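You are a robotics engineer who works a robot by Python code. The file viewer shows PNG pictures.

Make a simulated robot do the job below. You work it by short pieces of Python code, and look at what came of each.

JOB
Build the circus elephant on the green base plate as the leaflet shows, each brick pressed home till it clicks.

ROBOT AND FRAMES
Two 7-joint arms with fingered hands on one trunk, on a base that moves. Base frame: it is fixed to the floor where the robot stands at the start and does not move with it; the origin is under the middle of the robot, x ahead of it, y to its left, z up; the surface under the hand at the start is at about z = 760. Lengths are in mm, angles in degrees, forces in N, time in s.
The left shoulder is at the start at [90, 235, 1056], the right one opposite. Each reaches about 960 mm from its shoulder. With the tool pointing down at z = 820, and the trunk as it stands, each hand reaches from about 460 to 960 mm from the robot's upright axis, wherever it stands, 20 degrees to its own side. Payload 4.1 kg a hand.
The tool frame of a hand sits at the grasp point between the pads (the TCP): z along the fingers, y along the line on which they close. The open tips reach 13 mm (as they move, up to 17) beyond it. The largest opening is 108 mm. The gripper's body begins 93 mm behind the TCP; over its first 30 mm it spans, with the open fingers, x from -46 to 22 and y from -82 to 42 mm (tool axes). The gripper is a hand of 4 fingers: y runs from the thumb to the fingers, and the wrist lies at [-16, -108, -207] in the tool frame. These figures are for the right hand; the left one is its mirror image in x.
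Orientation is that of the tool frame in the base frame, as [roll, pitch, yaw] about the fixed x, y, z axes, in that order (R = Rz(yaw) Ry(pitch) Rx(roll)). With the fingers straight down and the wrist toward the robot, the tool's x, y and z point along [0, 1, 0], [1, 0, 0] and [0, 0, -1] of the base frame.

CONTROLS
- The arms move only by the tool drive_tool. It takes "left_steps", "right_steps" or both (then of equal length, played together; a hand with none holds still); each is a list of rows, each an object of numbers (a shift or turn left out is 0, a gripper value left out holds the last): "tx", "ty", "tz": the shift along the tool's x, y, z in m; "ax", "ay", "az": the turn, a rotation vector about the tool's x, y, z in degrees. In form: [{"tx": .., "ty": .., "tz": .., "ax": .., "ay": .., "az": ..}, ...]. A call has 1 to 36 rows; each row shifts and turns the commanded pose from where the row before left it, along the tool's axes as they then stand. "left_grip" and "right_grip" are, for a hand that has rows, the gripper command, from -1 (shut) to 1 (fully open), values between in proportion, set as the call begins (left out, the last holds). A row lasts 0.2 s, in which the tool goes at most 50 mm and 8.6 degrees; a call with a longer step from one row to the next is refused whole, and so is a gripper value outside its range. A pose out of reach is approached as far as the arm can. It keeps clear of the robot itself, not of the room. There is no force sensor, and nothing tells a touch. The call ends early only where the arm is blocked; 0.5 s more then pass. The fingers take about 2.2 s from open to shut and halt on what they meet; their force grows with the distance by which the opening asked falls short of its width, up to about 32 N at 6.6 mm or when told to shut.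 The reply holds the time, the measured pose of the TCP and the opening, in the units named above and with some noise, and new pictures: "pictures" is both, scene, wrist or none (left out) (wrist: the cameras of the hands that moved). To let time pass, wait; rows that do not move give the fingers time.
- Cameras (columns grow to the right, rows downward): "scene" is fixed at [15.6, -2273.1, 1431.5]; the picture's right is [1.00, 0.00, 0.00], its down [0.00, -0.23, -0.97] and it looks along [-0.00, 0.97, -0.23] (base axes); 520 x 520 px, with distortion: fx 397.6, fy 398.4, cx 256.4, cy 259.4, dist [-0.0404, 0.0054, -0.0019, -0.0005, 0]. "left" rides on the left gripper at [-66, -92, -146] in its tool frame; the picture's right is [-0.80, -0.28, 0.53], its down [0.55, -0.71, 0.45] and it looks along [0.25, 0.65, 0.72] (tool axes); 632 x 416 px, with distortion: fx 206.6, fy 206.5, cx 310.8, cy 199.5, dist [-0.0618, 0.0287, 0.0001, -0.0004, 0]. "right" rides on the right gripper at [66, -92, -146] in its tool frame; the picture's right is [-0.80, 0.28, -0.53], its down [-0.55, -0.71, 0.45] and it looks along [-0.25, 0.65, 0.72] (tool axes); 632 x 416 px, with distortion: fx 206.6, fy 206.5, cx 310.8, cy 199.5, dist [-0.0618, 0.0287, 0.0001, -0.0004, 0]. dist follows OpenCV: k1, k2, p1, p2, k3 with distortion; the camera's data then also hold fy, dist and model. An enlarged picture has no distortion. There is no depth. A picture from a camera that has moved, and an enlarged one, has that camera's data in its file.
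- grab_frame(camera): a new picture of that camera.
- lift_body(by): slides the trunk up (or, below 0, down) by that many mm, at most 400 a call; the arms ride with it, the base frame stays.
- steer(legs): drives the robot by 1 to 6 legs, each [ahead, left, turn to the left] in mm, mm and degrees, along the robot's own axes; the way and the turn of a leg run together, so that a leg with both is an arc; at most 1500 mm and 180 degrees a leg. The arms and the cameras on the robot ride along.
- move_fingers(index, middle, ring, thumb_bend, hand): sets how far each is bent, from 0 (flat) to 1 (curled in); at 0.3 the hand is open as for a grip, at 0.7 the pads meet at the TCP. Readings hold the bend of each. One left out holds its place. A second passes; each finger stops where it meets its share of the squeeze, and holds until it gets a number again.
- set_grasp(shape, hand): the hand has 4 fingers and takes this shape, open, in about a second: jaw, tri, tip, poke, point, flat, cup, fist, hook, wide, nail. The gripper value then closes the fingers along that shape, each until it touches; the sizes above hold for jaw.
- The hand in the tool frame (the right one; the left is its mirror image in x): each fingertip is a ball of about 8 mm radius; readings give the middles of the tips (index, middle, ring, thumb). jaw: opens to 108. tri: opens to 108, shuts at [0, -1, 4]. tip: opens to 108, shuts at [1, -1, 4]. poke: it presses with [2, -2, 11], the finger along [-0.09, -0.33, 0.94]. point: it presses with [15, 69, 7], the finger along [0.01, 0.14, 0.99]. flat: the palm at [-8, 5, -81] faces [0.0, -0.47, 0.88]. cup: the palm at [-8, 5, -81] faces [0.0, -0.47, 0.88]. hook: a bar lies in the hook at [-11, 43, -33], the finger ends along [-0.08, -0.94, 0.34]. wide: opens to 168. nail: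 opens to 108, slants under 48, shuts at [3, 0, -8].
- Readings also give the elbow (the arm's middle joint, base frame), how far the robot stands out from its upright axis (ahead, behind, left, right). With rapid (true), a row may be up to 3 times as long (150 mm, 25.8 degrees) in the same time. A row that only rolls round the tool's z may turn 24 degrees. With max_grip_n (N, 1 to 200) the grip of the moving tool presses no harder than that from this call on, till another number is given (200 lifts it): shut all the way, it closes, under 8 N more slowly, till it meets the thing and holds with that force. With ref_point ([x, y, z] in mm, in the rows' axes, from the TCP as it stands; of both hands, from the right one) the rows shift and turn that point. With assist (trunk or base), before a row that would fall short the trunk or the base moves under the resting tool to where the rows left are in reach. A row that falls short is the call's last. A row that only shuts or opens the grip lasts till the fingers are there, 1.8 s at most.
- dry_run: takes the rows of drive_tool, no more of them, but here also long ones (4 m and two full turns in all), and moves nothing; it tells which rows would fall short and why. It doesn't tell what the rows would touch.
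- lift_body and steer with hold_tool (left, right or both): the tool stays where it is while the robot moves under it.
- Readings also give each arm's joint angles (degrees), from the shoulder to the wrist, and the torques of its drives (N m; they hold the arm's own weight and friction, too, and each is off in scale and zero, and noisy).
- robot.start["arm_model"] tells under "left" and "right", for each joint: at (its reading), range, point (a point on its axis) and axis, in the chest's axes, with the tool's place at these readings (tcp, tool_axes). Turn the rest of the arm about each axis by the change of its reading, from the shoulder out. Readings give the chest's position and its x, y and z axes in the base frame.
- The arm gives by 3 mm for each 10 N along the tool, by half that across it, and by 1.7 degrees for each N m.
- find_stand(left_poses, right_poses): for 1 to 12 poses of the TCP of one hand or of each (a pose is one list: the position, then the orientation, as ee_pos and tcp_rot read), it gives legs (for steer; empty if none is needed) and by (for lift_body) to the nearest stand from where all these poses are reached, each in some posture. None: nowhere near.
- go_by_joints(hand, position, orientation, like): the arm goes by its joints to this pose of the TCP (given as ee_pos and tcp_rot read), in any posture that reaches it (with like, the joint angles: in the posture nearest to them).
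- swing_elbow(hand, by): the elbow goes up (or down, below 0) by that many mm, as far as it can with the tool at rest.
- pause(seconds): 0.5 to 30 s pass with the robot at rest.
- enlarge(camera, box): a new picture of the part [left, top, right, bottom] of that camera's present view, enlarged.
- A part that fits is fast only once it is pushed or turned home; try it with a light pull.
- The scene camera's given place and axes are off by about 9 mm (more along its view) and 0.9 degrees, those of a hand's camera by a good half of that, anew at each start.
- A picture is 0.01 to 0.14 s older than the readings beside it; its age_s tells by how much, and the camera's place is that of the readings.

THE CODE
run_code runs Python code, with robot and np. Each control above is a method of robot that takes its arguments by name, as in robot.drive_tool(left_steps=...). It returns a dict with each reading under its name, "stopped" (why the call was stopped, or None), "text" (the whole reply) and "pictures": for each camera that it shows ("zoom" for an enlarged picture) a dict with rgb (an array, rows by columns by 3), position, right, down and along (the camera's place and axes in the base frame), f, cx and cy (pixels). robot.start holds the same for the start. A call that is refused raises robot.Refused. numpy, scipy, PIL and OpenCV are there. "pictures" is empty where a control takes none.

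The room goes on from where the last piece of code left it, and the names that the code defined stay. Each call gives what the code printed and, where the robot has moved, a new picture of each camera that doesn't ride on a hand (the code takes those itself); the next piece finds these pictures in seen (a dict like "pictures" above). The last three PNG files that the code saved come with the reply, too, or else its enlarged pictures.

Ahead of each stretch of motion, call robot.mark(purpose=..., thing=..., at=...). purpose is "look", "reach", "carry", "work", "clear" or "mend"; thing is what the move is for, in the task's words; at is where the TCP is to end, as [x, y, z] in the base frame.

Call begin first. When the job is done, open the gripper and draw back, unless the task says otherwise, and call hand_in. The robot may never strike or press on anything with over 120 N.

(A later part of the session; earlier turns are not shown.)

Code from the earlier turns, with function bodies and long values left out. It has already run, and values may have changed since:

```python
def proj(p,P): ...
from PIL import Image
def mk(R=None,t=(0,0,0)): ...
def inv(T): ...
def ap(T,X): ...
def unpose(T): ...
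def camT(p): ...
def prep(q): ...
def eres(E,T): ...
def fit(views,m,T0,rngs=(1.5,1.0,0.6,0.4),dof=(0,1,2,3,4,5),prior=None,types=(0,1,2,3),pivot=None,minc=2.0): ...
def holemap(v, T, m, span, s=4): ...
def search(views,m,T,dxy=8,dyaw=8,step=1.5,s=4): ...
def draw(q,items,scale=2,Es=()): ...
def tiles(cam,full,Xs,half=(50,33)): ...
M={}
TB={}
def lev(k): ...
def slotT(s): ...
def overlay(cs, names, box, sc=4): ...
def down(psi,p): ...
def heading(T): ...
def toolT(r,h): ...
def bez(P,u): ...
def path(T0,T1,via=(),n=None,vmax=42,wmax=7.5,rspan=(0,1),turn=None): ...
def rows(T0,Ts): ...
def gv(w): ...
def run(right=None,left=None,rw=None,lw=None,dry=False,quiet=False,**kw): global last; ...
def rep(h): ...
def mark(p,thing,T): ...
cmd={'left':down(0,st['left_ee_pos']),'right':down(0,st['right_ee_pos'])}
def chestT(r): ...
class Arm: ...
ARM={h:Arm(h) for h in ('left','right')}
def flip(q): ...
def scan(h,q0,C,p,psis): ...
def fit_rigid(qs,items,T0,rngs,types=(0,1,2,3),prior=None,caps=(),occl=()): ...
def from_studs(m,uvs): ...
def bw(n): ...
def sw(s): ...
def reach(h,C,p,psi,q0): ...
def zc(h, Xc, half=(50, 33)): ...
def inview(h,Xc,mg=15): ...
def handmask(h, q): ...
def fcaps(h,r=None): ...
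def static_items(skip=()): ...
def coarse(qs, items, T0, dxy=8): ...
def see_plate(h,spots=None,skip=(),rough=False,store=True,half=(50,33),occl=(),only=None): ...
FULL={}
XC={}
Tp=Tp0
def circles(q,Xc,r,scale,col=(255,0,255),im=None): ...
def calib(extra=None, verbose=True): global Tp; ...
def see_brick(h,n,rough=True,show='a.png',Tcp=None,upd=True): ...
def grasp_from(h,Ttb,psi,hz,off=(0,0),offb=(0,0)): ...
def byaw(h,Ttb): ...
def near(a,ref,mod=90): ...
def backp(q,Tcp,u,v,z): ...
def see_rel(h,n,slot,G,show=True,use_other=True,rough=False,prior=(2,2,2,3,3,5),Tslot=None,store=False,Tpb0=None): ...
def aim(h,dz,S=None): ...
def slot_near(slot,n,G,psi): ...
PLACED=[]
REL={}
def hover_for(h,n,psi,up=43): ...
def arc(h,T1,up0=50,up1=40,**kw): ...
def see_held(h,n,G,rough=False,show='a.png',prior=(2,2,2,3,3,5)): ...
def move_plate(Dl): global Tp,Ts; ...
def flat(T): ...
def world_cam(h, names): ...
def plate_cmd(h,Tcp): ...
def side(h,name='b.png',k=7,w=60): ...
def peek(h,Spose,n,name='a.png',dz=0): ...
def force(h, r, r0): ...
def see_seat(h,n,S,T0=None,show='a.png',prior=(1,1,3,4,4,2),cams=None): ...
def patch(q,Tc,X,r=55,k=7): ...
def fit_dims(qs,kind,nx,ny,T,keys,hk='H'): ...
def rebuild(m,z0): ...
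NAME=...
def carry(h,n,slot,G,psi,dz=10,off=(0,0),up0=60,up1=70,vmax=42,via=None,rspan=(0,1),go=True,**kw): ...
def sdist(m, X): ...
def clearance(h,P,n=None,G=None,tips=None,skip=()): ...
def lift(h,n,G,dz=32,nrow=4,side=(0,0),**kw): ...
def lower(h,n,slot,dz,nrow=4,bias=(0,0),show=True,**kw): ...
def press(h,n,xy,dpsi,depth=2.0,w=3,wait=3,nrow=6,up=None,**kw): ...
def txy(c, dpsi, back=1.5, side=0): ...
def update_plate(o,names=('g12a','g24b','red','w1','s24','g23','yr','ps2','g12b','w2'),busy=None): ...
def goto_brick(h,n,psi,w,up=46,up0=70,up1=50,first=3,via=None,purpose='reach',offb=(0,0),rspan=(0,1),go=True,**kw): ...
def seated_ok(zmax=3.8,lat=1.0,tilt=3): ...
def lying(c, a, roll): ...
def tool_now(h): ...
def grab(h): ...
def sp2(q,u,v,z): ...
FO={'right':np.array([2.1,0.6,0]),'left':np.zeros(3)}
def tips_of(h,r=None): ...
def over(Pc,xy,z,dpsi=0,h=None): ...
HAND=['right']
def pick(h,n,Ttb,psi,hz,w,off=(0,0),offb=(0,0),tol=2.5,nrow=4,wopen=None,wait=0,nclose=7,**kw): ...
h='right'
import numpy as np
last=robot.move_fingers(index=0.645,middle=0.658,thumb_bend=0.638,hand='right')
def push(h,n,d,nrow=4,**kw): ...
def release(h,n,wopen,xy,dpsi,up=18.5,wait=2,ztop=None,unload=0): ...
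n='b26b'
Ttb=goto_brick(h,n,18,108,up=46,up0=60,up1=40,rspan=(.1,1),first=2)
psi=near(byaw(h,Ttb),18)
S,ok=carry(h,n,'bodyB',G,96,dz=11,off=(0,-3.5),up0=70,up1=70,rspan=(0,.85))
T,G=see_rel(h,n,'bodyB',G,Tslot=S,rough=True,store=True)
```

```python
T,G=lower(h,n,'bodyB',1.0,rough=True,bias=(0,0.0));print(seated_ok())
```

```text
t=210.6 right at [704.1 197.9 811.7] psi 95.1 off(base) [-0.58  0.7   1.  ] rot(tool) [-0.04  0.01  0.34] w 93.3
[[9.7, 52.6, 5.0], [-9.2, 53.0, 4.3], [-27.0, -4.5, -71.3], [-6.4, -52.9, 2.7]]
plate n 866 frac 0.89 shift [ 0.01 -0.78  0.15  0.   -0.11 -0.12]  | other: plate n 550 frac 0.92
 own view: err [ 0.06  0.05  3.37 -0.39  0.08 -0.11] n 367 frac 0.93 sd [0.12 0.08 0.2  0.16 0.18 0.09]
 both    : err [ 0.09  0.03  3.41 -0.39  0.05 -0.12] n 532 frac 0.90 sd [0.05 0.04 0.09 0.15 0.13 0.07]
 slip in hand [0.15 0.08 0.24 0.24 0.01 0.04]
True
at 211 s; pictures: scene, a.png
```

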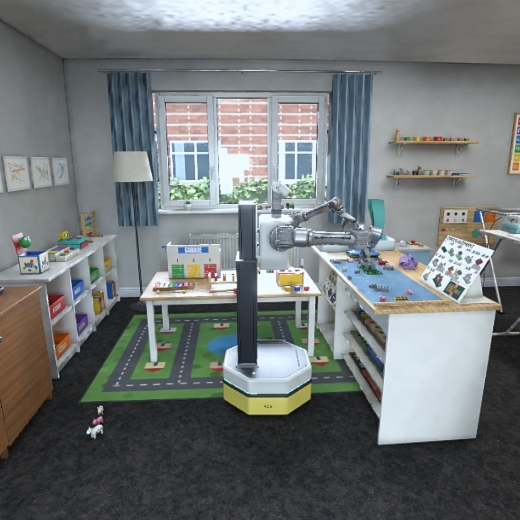

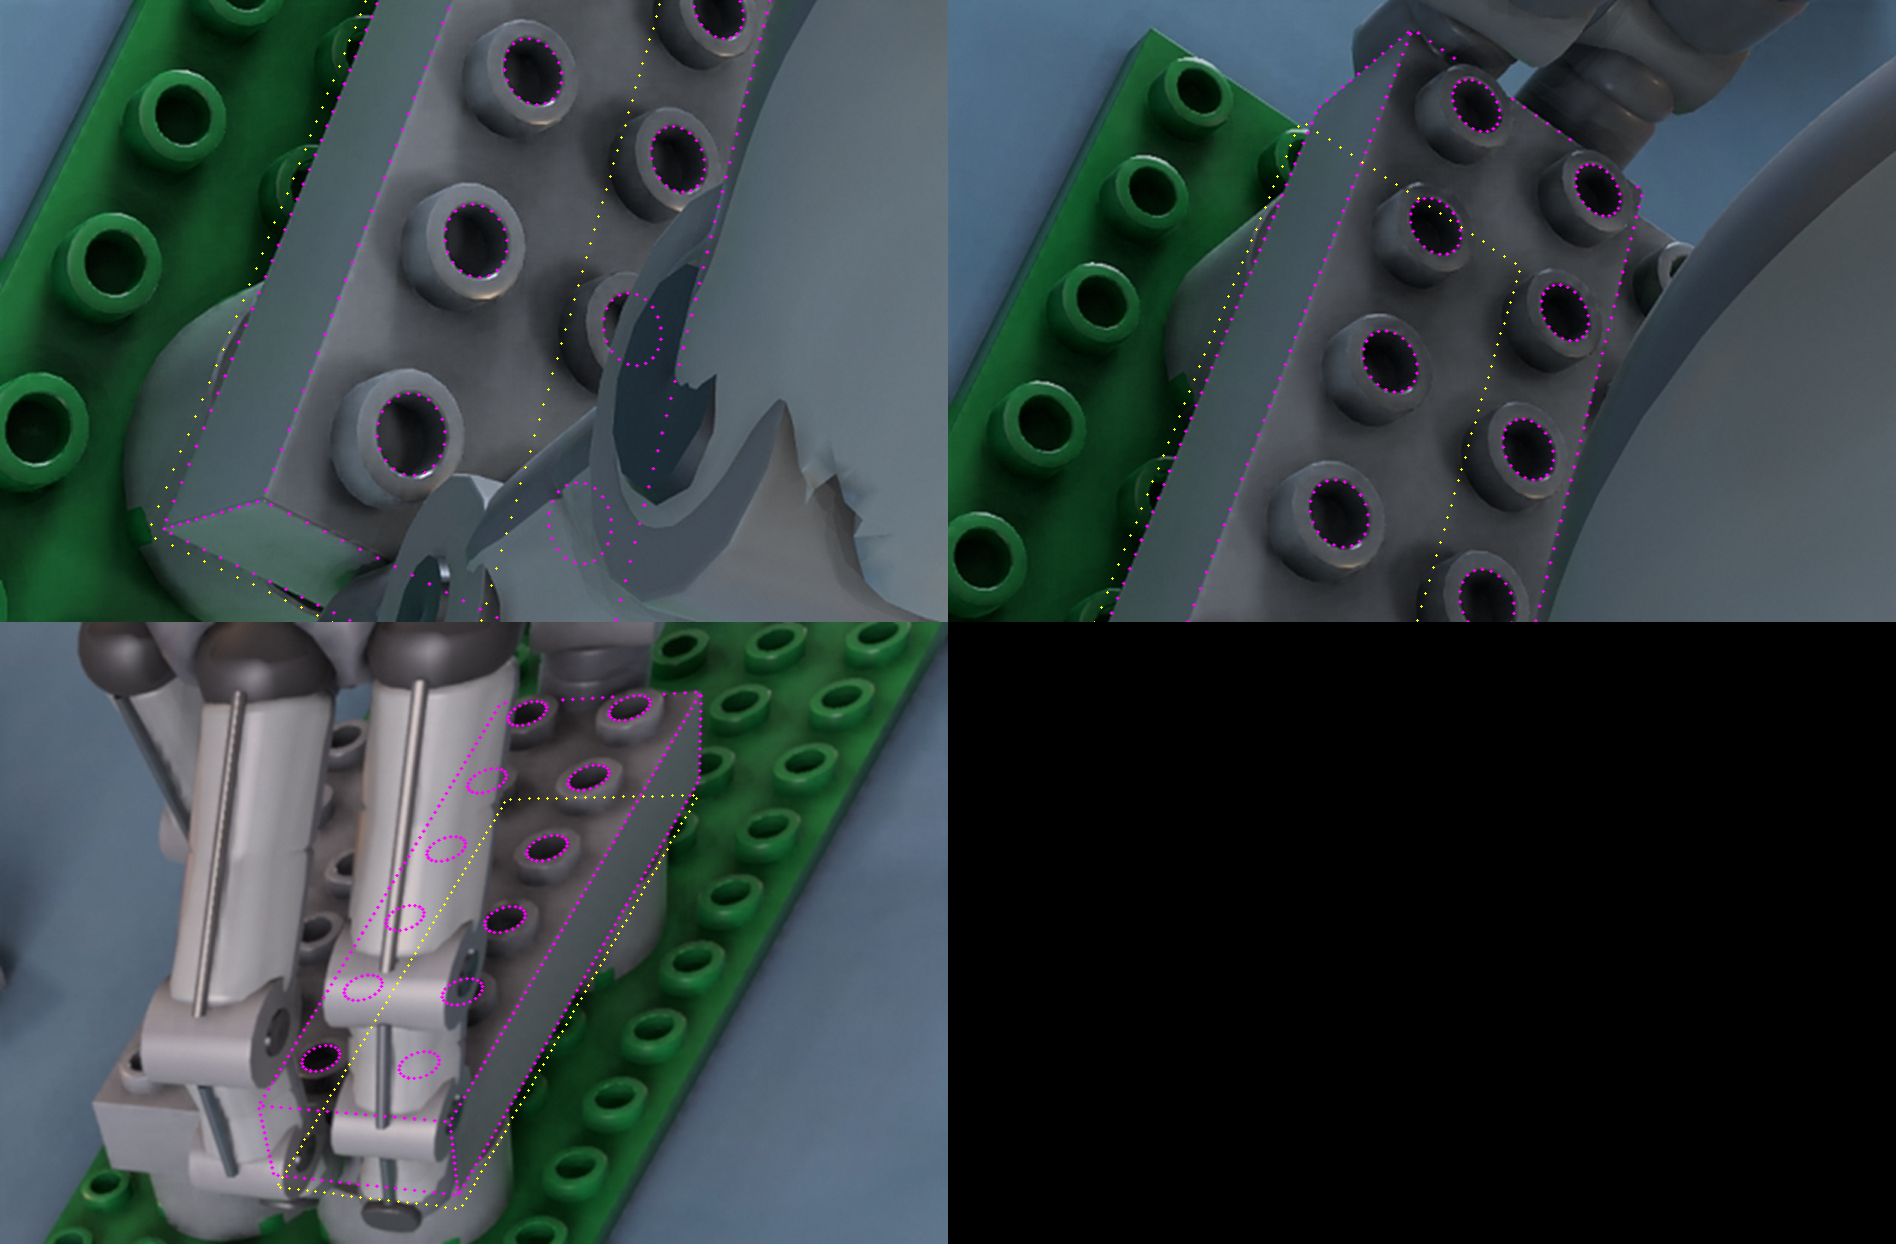

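```python
def finish(h,n,S,wopen,dpsi,depth,c=None,back=1.5,sd=0,up=20.5,wait=2,w=3):
    xy=txy(S[:3,3] if c is None else c,dpsi,back,sd)
    release(h,n,wopen,xy,dpsi,up=up,wait=wait)
    T=see_seat(h,n,S,mk(t=[0,0,2])@S,show='b.png');e=unpose(mk(t=-S[:3,3])@T@mk(S[:3,:3].T))
    if e[2]>4.0 or np.hypot(e[0],e[1])>1.0 or np.hypot(e[3],e[4])>3.5: print('NOT PRESSED');return T
    REL['Pc']=plate_cmd(h,REL['Tc'])
    press(h,n,xy,dpsi,depth=depth,w=w,wait=max(1,int(np.ceil((wopen-w)/108*11-1.5))),max_grip_n=30)
    return see_seat(h,n,S)
T=finish(h,n,S,108,90,9)
```

```text
t=213.5 right at [705.4 196.1 836. ] psi 96.2 off(base) [-1.23 -0.57 -0.51] rot(tool) [ 0.   -0.1   0.09] w 104.5
  right plate n 764 frac 0.83 shift [ 0.52 -2.33  0.36 -0.05 -0.1  -0.02]
  left plate n 873 frac 0.90 shift [-0.15  0.43 -0.99  0.08  0.15  0.15]
b26b seat err [ 0.07 -0.    3.36 -0.36 -0.02 -0.07] n 847 frac 0.94 sd [0.04 0.03 0.07 0.14 0.11 0.05]
t=220.6 right at [702.8 199.9 827. ] psi 96.5 off(base) [-4.84  3.11 18.81] rot(tool) [-1.2  -0.2   0.03] w 4.4
[[7.7, 6.2, 3.2], [-9.5, 7.9, 3.2], [-27.4, -7.4, -60.1], [-0.1, -11.6, 3.8]] F [  7.75  -2.54 -38.8 ]
  right plate n 763 frac 0.84 shift [ 0.27 -2.8  -0.14 -0.03 -0.03 -0.09]
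  left plate n 919 frac 0.84 shift [-1.12  0.07 -1.85  0.01  0.2   0.11]
b26b seat err [ 0.07 -0.02 -0.1  -0.11 -0.12 -0.06] n 491 frac 0.82 sd [0.05 0.04 0.1  0.17 0.16 0.07]
at 221 s; pictures: scene, b.png, a.png
```

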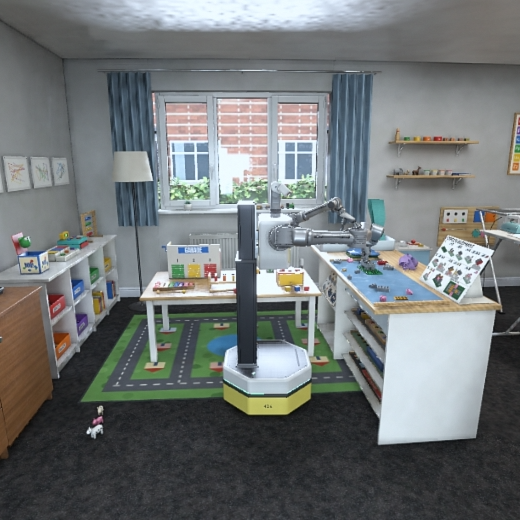

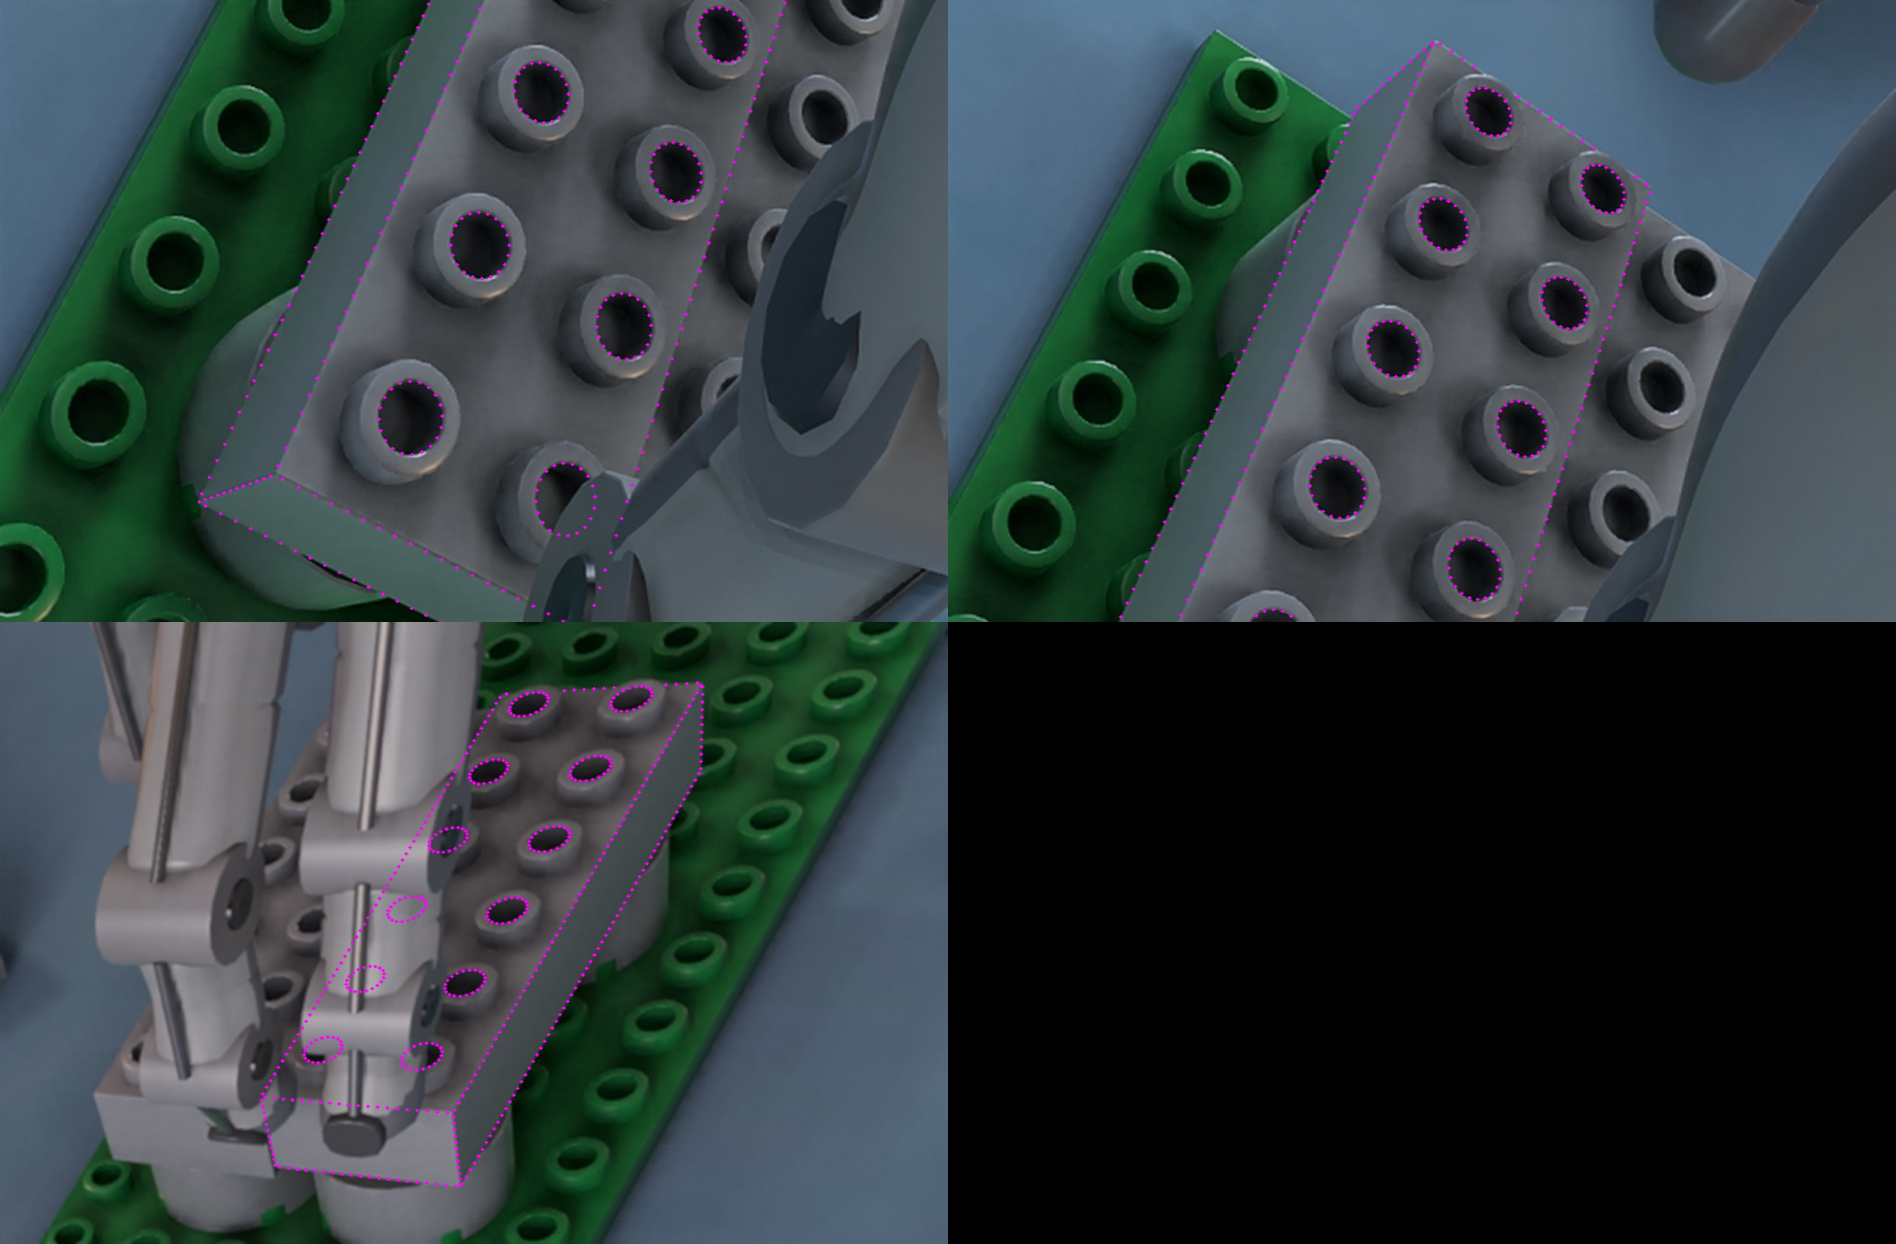

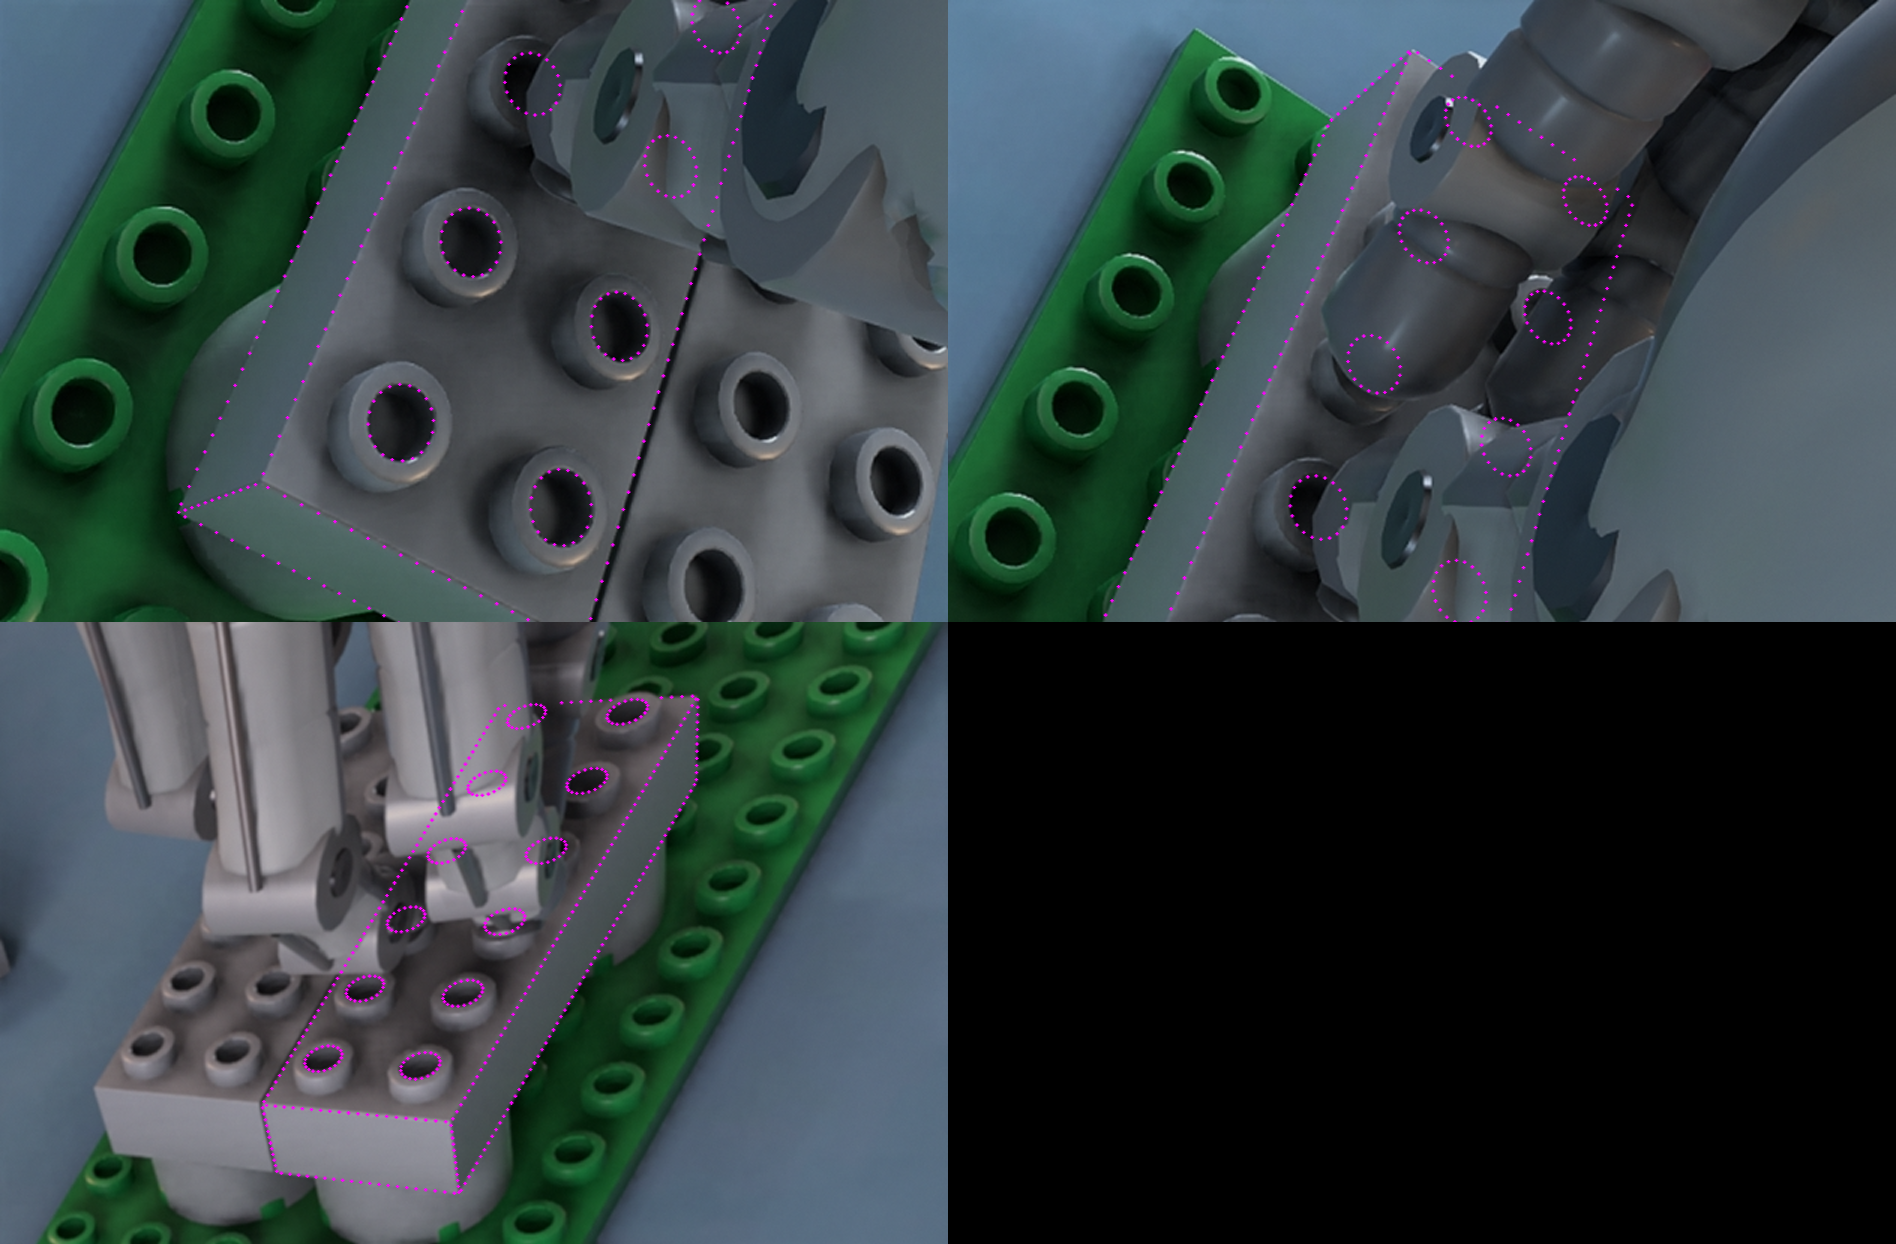

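```python
PLACED.append(n);TB[n]=S
print(unpose(Tp@TB['s22']),NAME['s22'])
# parking places for the right hand from which its camera sees the plate
for p in ([720,-400,880],[700,-400,900],[680,-380,930],[660,-400,950]):
  for psi in (40,50,60,70,80):
    Tt=down(psi,p);Tc=inv(Tt@XC['right'])@Tp
    uv=[proj(FULL['right'],ap(camT(FULL['right']),ap(Tc,x))) for x in ([-80,0,0],[80,0,0],[30,0,110],[-60,0,80])]
    print(p,psi,np.round(np.array(uv)).astype(int).tolist(),round(np.linalg.norm(Tc[:3,3])))
hl='left'
Hv=down(-160.5,(Tp@TB['s22'])[:3,3]+[0,0,50]);p0=cmd[hl][:3,3]
P=path(cmd[hl],Hv,[p0+[0,-200,0],Hv[:3,3]+[0,100,110]])
C=chestT(last);q=np.array(last['left_joint angles'])
for T_ in P:
    q,e,mg,PP=ARM[hl].ik(T_,C,q,center=1,it=30);print(np.round(T_[:3,3]),round(heading(T_)),np.round(q),'%.1f %.0f'%(e,mg),np.round(PP[3]))
print(ARM[hl].rng.T)
```

```text
[ 646.17 -182.94  767.14   -0.06    0.02 -160.25] grey 2x2 slope (trunk tip)
[720, -400, 880] 40 [[130, -53], [170, 14], [147, -112], [119, -129]] 641
[720, -400, 880] 50 [[200, -12], [219, 34], [223, -50], [207, -57]] 657
[720, -400, 880] 60 [[249, 16], [257, 53], [272, -13], [260, -17]] 672
[720, -400, 880] 70 [[287, 40], [289, 71], [310, 17], [301, 14]] 686
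[720, -400, 880] 80 [[318, 63], [317, 90], [342, 44], [334, 41]] 698
[700, -400, 900] 40 [[147, -30], [182, 30], [169, -72], [144, -88]] 653
[700, -400, 900] 50 [[209, 3], [226, 47], [232, -27], [216, -35]] 669
[700, -400, 900] 60 [[253, 28], [262, 64], [277, 4], [265, -1]] 684
[700, -400, 900] 70 [[289, 51], [292, 82], [313, 31], [303, 27]] 697
[700, -400, 900] 80 [[320, 73], [319, 100], [343, 56], [335, 53]] 708
[680, -380, 930] 40 [[163, 1], [194, 54], [188, -28], [166, -43]] 653
[680, -380, 930] 50 [[216, 25], [233, 68], [240, 3], [225, -7]] 669
[680, -380, 930] 60 [[257, 46], [265, 83], [280, 28], [269, 21]] 683
[680, -380, 930] 70 [[290, 66], [293, 98], [313, 52], [304, 45]] 695
[680, -380, 930] 80 [[319, 87], [318, 115], [341, 74], [334, 69]] 706
[660, -400, 950] 40 [[171, 9], [200, 58], [196, -14], [175, -29]] 685
[660, -400, 950] 50 [[221, 32], [238, 72], [245, 13], [231, 3]] 700
[660, -400, 950] 60 [[261, 52], [269, 87], [283, 37], [272, 29]] 713
[660, -400, 950] 70 [[293, 72], [296, 103], [315, 60], [306, 53]] 725
[660, -400, 950] 80 [[321, 92], [320, 120], [343, 82], [335, 76]] 736
[660. 466. 950.] -28 [ 31.  81.  -7. 109.  90. -77.   3.] 0.0 35 [ 265.  604. 1020.]
[660. 437. 950.] -33 [ 34.  80. -10. 110.  92. -76.   1.] 0.0 34 [ 275.  601. 1023.]
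[659. 402. 949.] -40 [ 38.  79. -14. 111.  95. -77.  -2.] 0.0 33 [ 290.  595. 1023.]
[659. 367. 948.] -47 [ 42.  77. -17. 112.  97. -77.  -5.] 0.0 32 [ 308.  588. 1023.]
[658. 331. 946.] -54 [ 46.  75. -21. 113.  99. -78.  -8.] 0.0 31 [ 328.  578. 1022.]
[658. 296. 944.] -61 [ 50.  72. -24. 113. 101. -78. -11.] 0.0 31 [ 350.  566. 1021.]
[657. 260. 942.] -68 [ 54.  69. -28. 113. 103. -78. -14.] 0.0 31 [ 372.  552. 1021.]
[656. 225. 939.] -75 [ 58.  65. -31. 112. 104. -79. -18.] 0.0 32 [ 395.  535. 1021.]
[655. 190. 935.] -82 [ 61.  62. -35. 111. 106. -79. -21.] 0.0 33 [ 418.  515. 1022.]
[654. 154. 931.] -89 [ 65.  58. -38. 109. 107. -80. -25.] 0.0 35 [ 440.  493. 1024.]
[653. 119. 926.] -96 [ 68.  54. -42. 107. 109. -80. -30.] 0.0 35 [ 462.  467. 1026.]
[652.  84. 921.] -103 [ 71.  49. -45. 104. 111. -81. -34.] 0.0 34 [ 482.  439. 1029.]
[651.  49. 914.] -110 [ 74.  45. -48. 100. 112. -82. -40.] 0.0 33 [ 500.  407. 1033.]
[650.  15. 907.] -117 [ 77.  40. -51.  96. 114. -83. -45.] 0.0 32 [ 515.  373. 1037.]
[650. -20. 898.] -124 [ 79.  34. -53.  91. 115. -84. -52.] 0.0 31 [ 528.  335. 1041.]
[649. -54. 888.] -131 [ 82.  29. -56.  84. 117. -86. -58.] 0.0 29 [ 536.  295. 1045.]
[648. -87. 876.] -138 [ 85.  23. -59.  77. 118. -88. -66.] 0.0 27 [ 541.  251. 1050.]
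[ 647. -120.  862.] -145 [ 87.  16. -61.  68. 119. -91. -74.] 0.0 24 [ 540.  204. 1053.]
[ 646. -150.  844.] -152 [ 90.   9. -64.  58. 120. -94. -84.] 0.0 21 [ 533.  152. 1055.]
[ 646. -173.  827.] -158 [ 92.   2. -66.  46. 121. -97. -93.] 0.0 18 [ 519.  104. 1055.]
[ 646. -183.  817.] -160 [ 94.  -2. -67.  39. 121. -99. -99.] 0.0 16 [ 507.   75. 1055.]
[[ -66.  -23. -147.    2. -164. -115. -172.]
 [ 170.  147.  147.  144.  164.  115.  172.]]
at 221 s; pictures: none, as the robot has not moved
```

```python
n='s22'
Pk=down(68,[700,-400,900]);p0=cmd['right'][:3,3]
PR=path(cmd['right'],Pk,[p0+[0,0,90],p0+[0,0,110],[700,-200,920]],rspan=(.15,1))
Hv=down(-160.3,ap(Tp@TB[n],[0,3.5,0])+[0,0,50]);p0=cmd['left'][:3,3]
PL=[cmd['left']]*2+path(cmd['left'],Hv,[p0+[0,-200,0],Hv[:3,3]+[0,100,110]])
print(len(PR),len(PL),[round(np.linalg.norm(PR[min(k,len(PR)-1)][:3,3]-PL[k][:3,3])) for k in range(len(PL))])
print(run(right=PR,left=PL,dry=True)[:300]);print(clearance('right',PR));print(clearance('left',PL))
```

```text
18 23 [314, 308, 313, 320, 322, 325, 329, 333, 337, 341, 345, 349, 354, 358, 363, 368, 365, 348, 315, 285, 258, 241, 235]
every row is in reach
left fingertips at the last pose, as now bent (base frame): [[585.0, -196.0, 812.0], [591.0, -215.0, 812.0], [597.0, -232.0, 816.0], [706.0, -170.0, 814.0]]
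right fingertips at the last pose, as now bent (base frame): [[693.0, -391.0, 896.0], [711.0, -396.0, 896.0], [721.0, -41
tip-b26b:-10 tip-b26b:8 - - - - - - - - - - - - - - - -
- - - - - - - - - - - - - - - - - - - - - - -
at 221 s; pictures: scene
```

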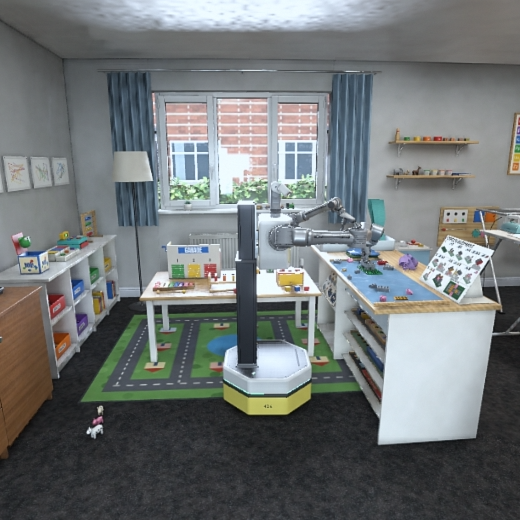

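```python
h='left';HAND[0]='left';print(FO)
mark('reach',NAME[n],Hv)
last=robot.set_grasp(shape='tri',hand='left')
run(right=PR,left=PL,lw=50);print(last['left_fingertips'],last['left_joint angles'])
Ttb=see_brick(h,n);print(unpose(Ttb))
# the left fingertips as the right camera sees them
grab('right');Tr=inv(tool_now('right')@XC['right']);Tl=tool_now('left')
X=ap(Tr@Tl,np.array(last['left_fingertips']));q=zc('right',ap(Tr@Tl,[0,0,20]))
Image.fromarray(circles(q,X,7.7,2,(255,255,0),draw(q,[(M[n],Tr@Tl@Ttb,(255,0,255))],2))).save('b.png')
```

```text
{'right': array([2.1, 0.6, 0. ]), 'left': array([0., 0., 0.])}
t=226.7 right at [ 699.3 -400.2  897.1] psi 68.2 off(base) [-0.7 -0.2 -2.9] rot(tool) [ 0.3  0.1 -0.2] w 1.7
t=226.7 left at [ 648.6 -185.8  817.5] psi -160.4 off(base) [1.25 0.44 0.37] rot(tool) [-0.3 -0.1  0.1] w 50.2
[[-8.5, 32.2, 4.2], [10.2, 33.0, 3.9], [26.9, -7.6, -59.3], [3.0, -32.9, 3.4]] [87.8, 0.5, -56.1, 48.7, 110.6, -101.6, -92.1]
s22 n 144 rms 0.47 frac 0.80 vs predicted [-0.28  2.33  0.3   0.01  0.03 -0.58] sd [0.28 0.2  0.53 0.19 0.19 0.29]
[  -1.6     0.92   49.54 -179.97   -0.31   90.46]
at 227 s; pictures: scene, a.png, b.png
```

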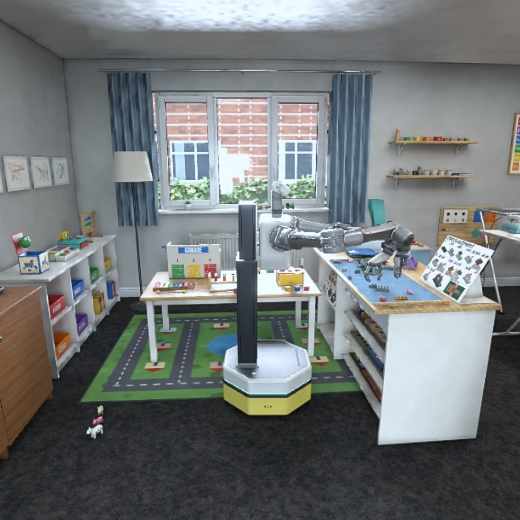

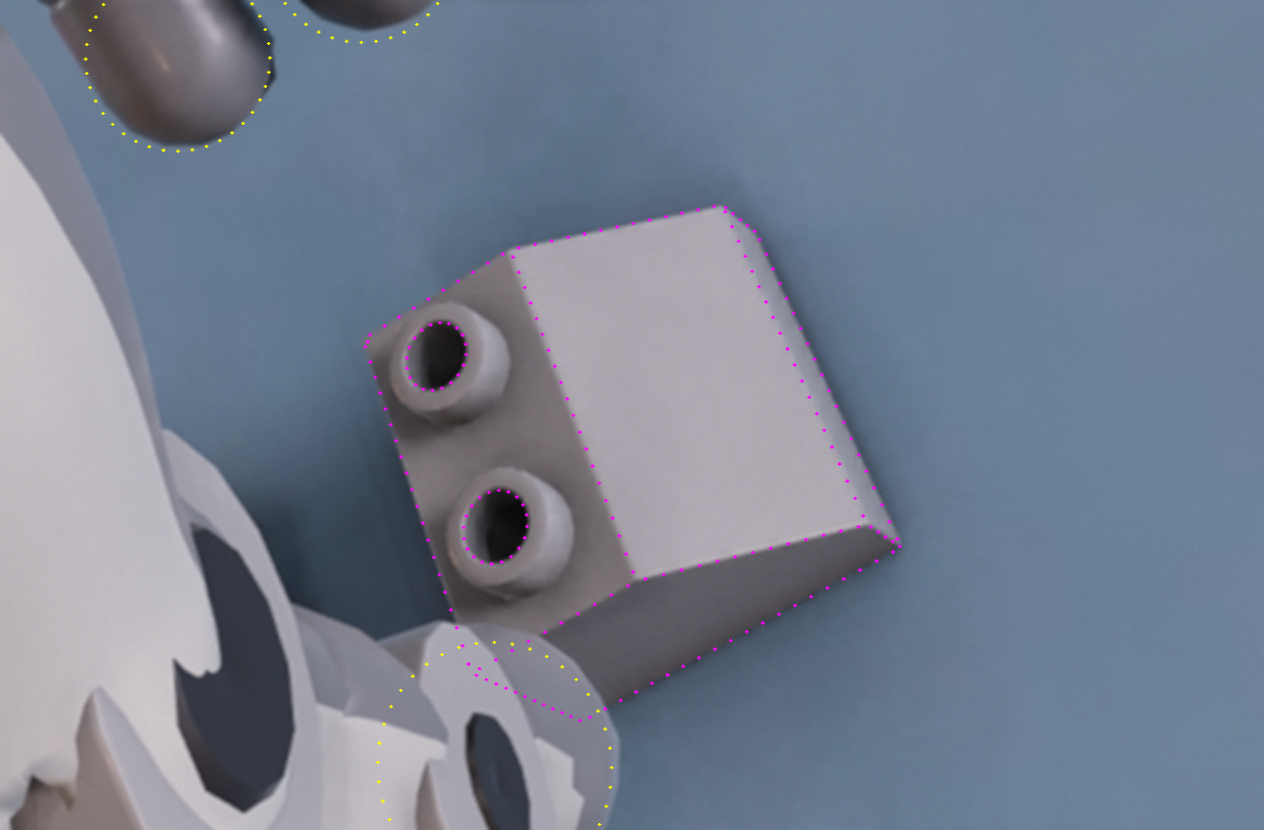

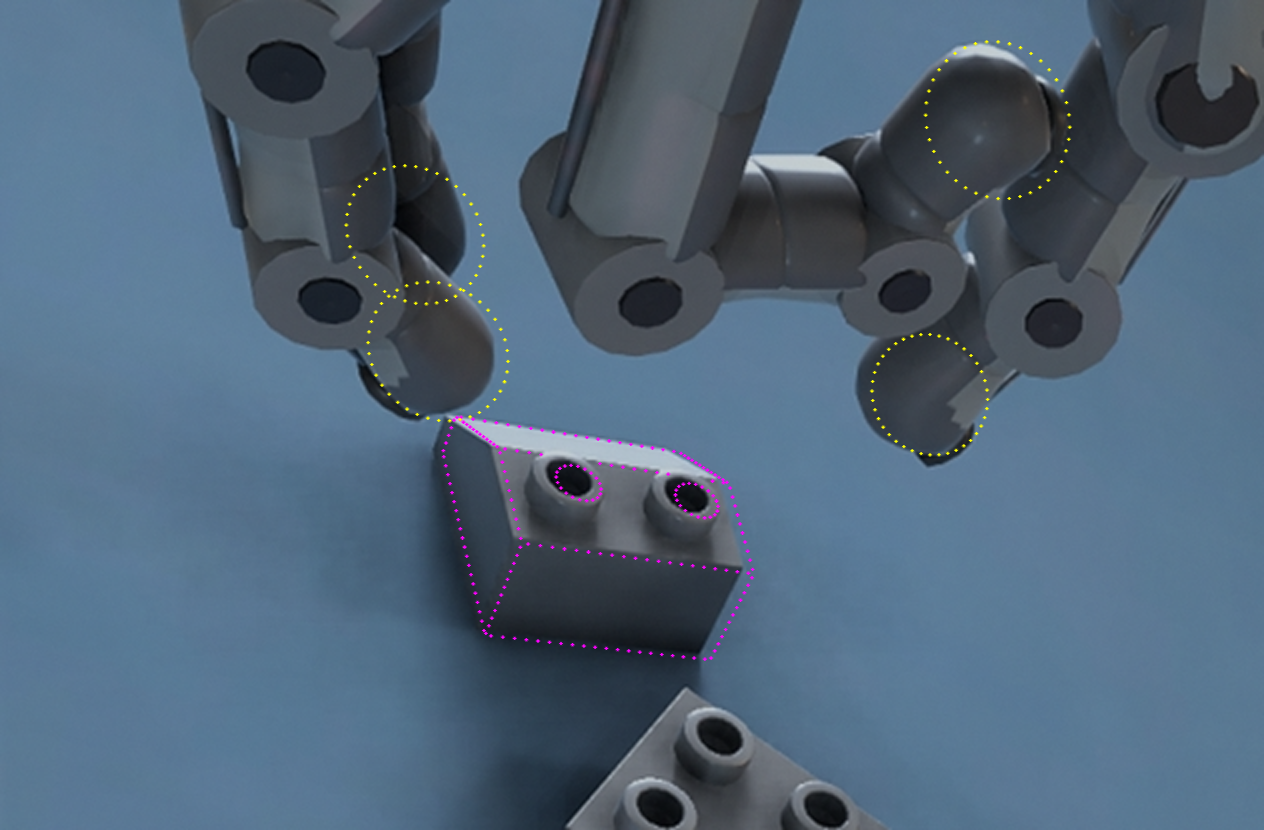

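```python
FO['left']=np.array([0,0.7,0.])
psi=byaw(h,Ttb);print(psi)
G,ok=pick(h,n,Ttb,psi,15,22,offb=(0,3.0),nrow=5,nclose=5,max_grip_n=12);print(ok)
if ok: G,ok=lift(h,n,G,30,side=(2,6));print(ok)
S,_=carry(h,n,'tr0',G,6,dz=10,up0=50,up1=70,rspan=(0,.9),go=False)
```

```text
-160.76321728362154
t=228.2 left at [ 647.1 -185.5  781.5] psi -160.4 off(base) [-0.49  2.14 -1.1 ] rot(tool) [-0.1  -0.3  -0.36] w 50.2
s22 n 130 rms 0.55 frac 0.83 vs predicted [ 0.25 -0.8  -0.27  0.02  0.04  0.29] sd [0.28 0.19 0.46 0.19 0.18 0.27]
brick in tool [  -1.54   -0.15   14.89 -179.8    -0.08   90.11] off [ 1.46 -0.85 -0.12] [[-8.5, 32.2, 4.2], [10.2, 33.0, 3.9], [26.9, -7.6, -59.3], [3.0, -32.9, 3.4]]
t=229.7 left at [ 647.9 -187.1  782.7] psi -160.4 off(base) [-0.72  1.42  0.01] rot(tool) [-0.1  -0.3  -0.36] w 30.3
[[-9.7, 20.6, 4.0], [8.9, 21.1, 3.4], [26.7, -7.3, -67.1], [1.1, -21.8, 2.9]]
s22 in tool [  -3.93    0.65   14.44 -179.78   -1.15   90.7 ] n 105 frac 0.83 slip [ 0.12 -1.22  0.55  0.02  1.07 -0.59]
True
t=231.0 left at [ 649.2 -180.5  810.2] psi -160.4 off(base) [-1.42  2.02 -2.49] rot(tool) [-0.1  -0.2  -0.36] w 30.6
[[-9.7, 20.6, 4.0], [8.9, 21.1, 3.4], [27.0, -4.0, -70.9], [1.1, -21.8, 2.9]]
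s22 in tool [ -3.93   0.65  14.42 179.84  -1.03  90.53] n 103 frac 0.82 slip [ 0.01 -0.    0.02 -0.38 -0.11  0.17]
True
26 psi 6.9 every row is in reach
clearance on the way - - - - - - - - - - - - - - - - - - - - - - - - plate:22 plate:7
at 231 s; pictures: scene, b.png, a.png
```

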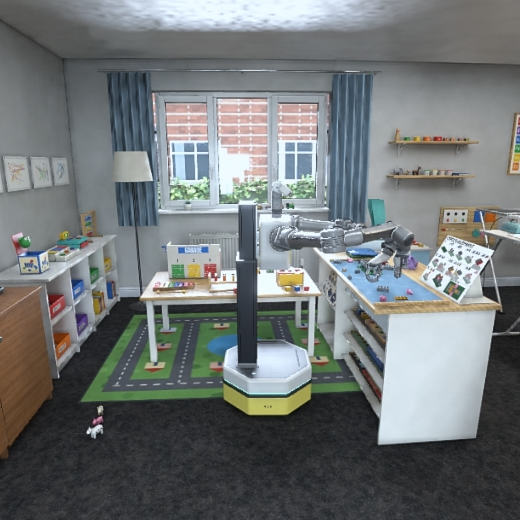

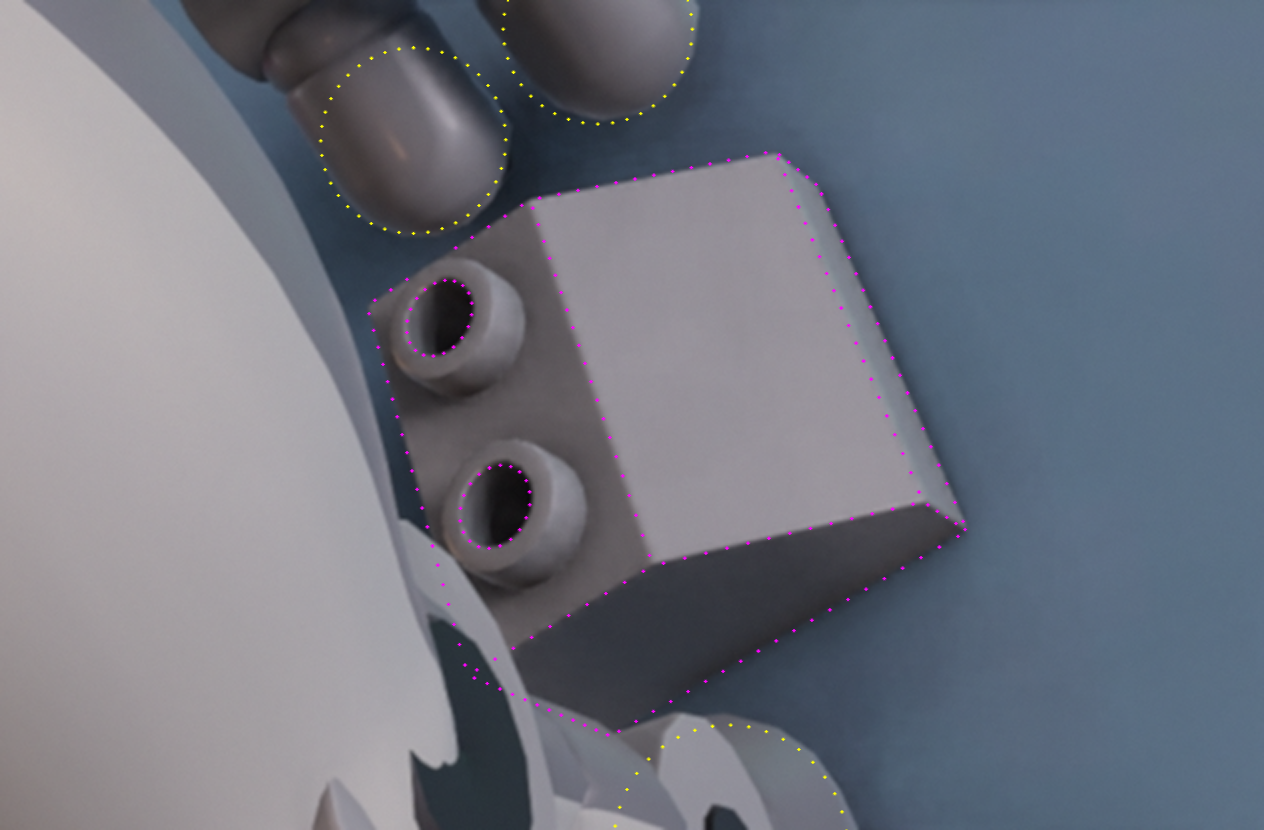

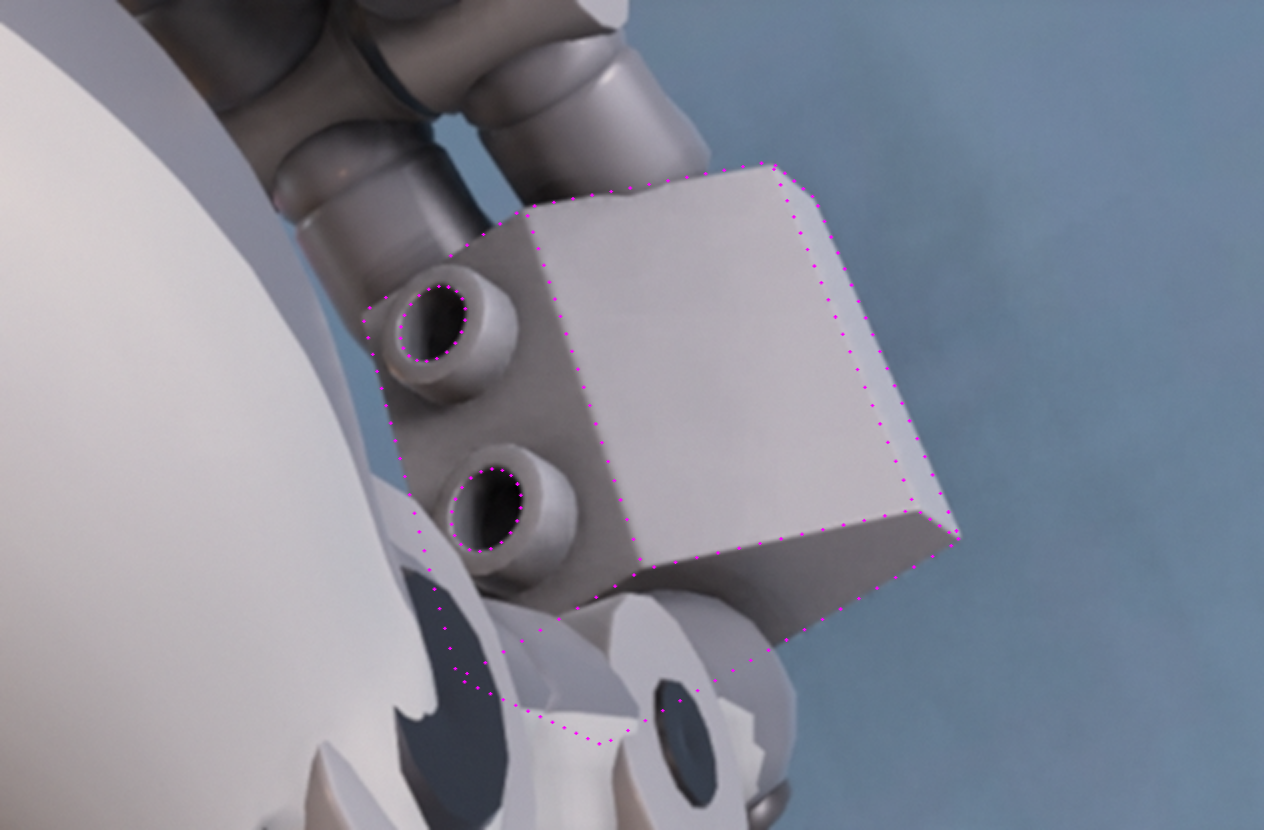

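```python
S,ok=carry(h,n,'tr0',G,6,dz=10,up0=50,up1=70,rspan=(0,.92))
T,G=see_rel(h,n,'tr0',G,Tslot=S,rough=True,store=True)
```

```text
26 psi 6.9 every row is in reach
clearance on the way - - - - - - - - - - - - - - - - - - - - - - - - plate:22 plate:7
t=237.5 left at [730.  110.9 797.2] psi 7.1 off(base) [-1.27  2.16 -0.44] rot(tool) [-0.16 -0.2  -0.16] w 29.4
[[-9.7, 20.6, 4.0], [8.9, 21.1, 3.4], [27.0, -4.0, -70.9], [1.1, -21.8, 2.9]]
plate n 1223 frac 0.90 shift [ 0.11 -0.49 -0.09 -0.14 -0.01 -0.06]  | other: plate n 1180 frac 0.79
 own view: err [-2.62 -1.58 10.38 -0.15  0.63  0.33] n 93 frac 0.73 sd [0.35 0.31 0.59 0.53 0.58 0.36]
 both    : err [-2.68 -1.5  10.18 -0.28  0.6   0.36] n 189 frac 0.72 sd [0.15 0.13 0.21 0.43 0.54 0.33]
 slip in hand [-0.81  0.01  0.34  0.74  0.59  0.08]
at 238 s; pictures: scene, a.png
```

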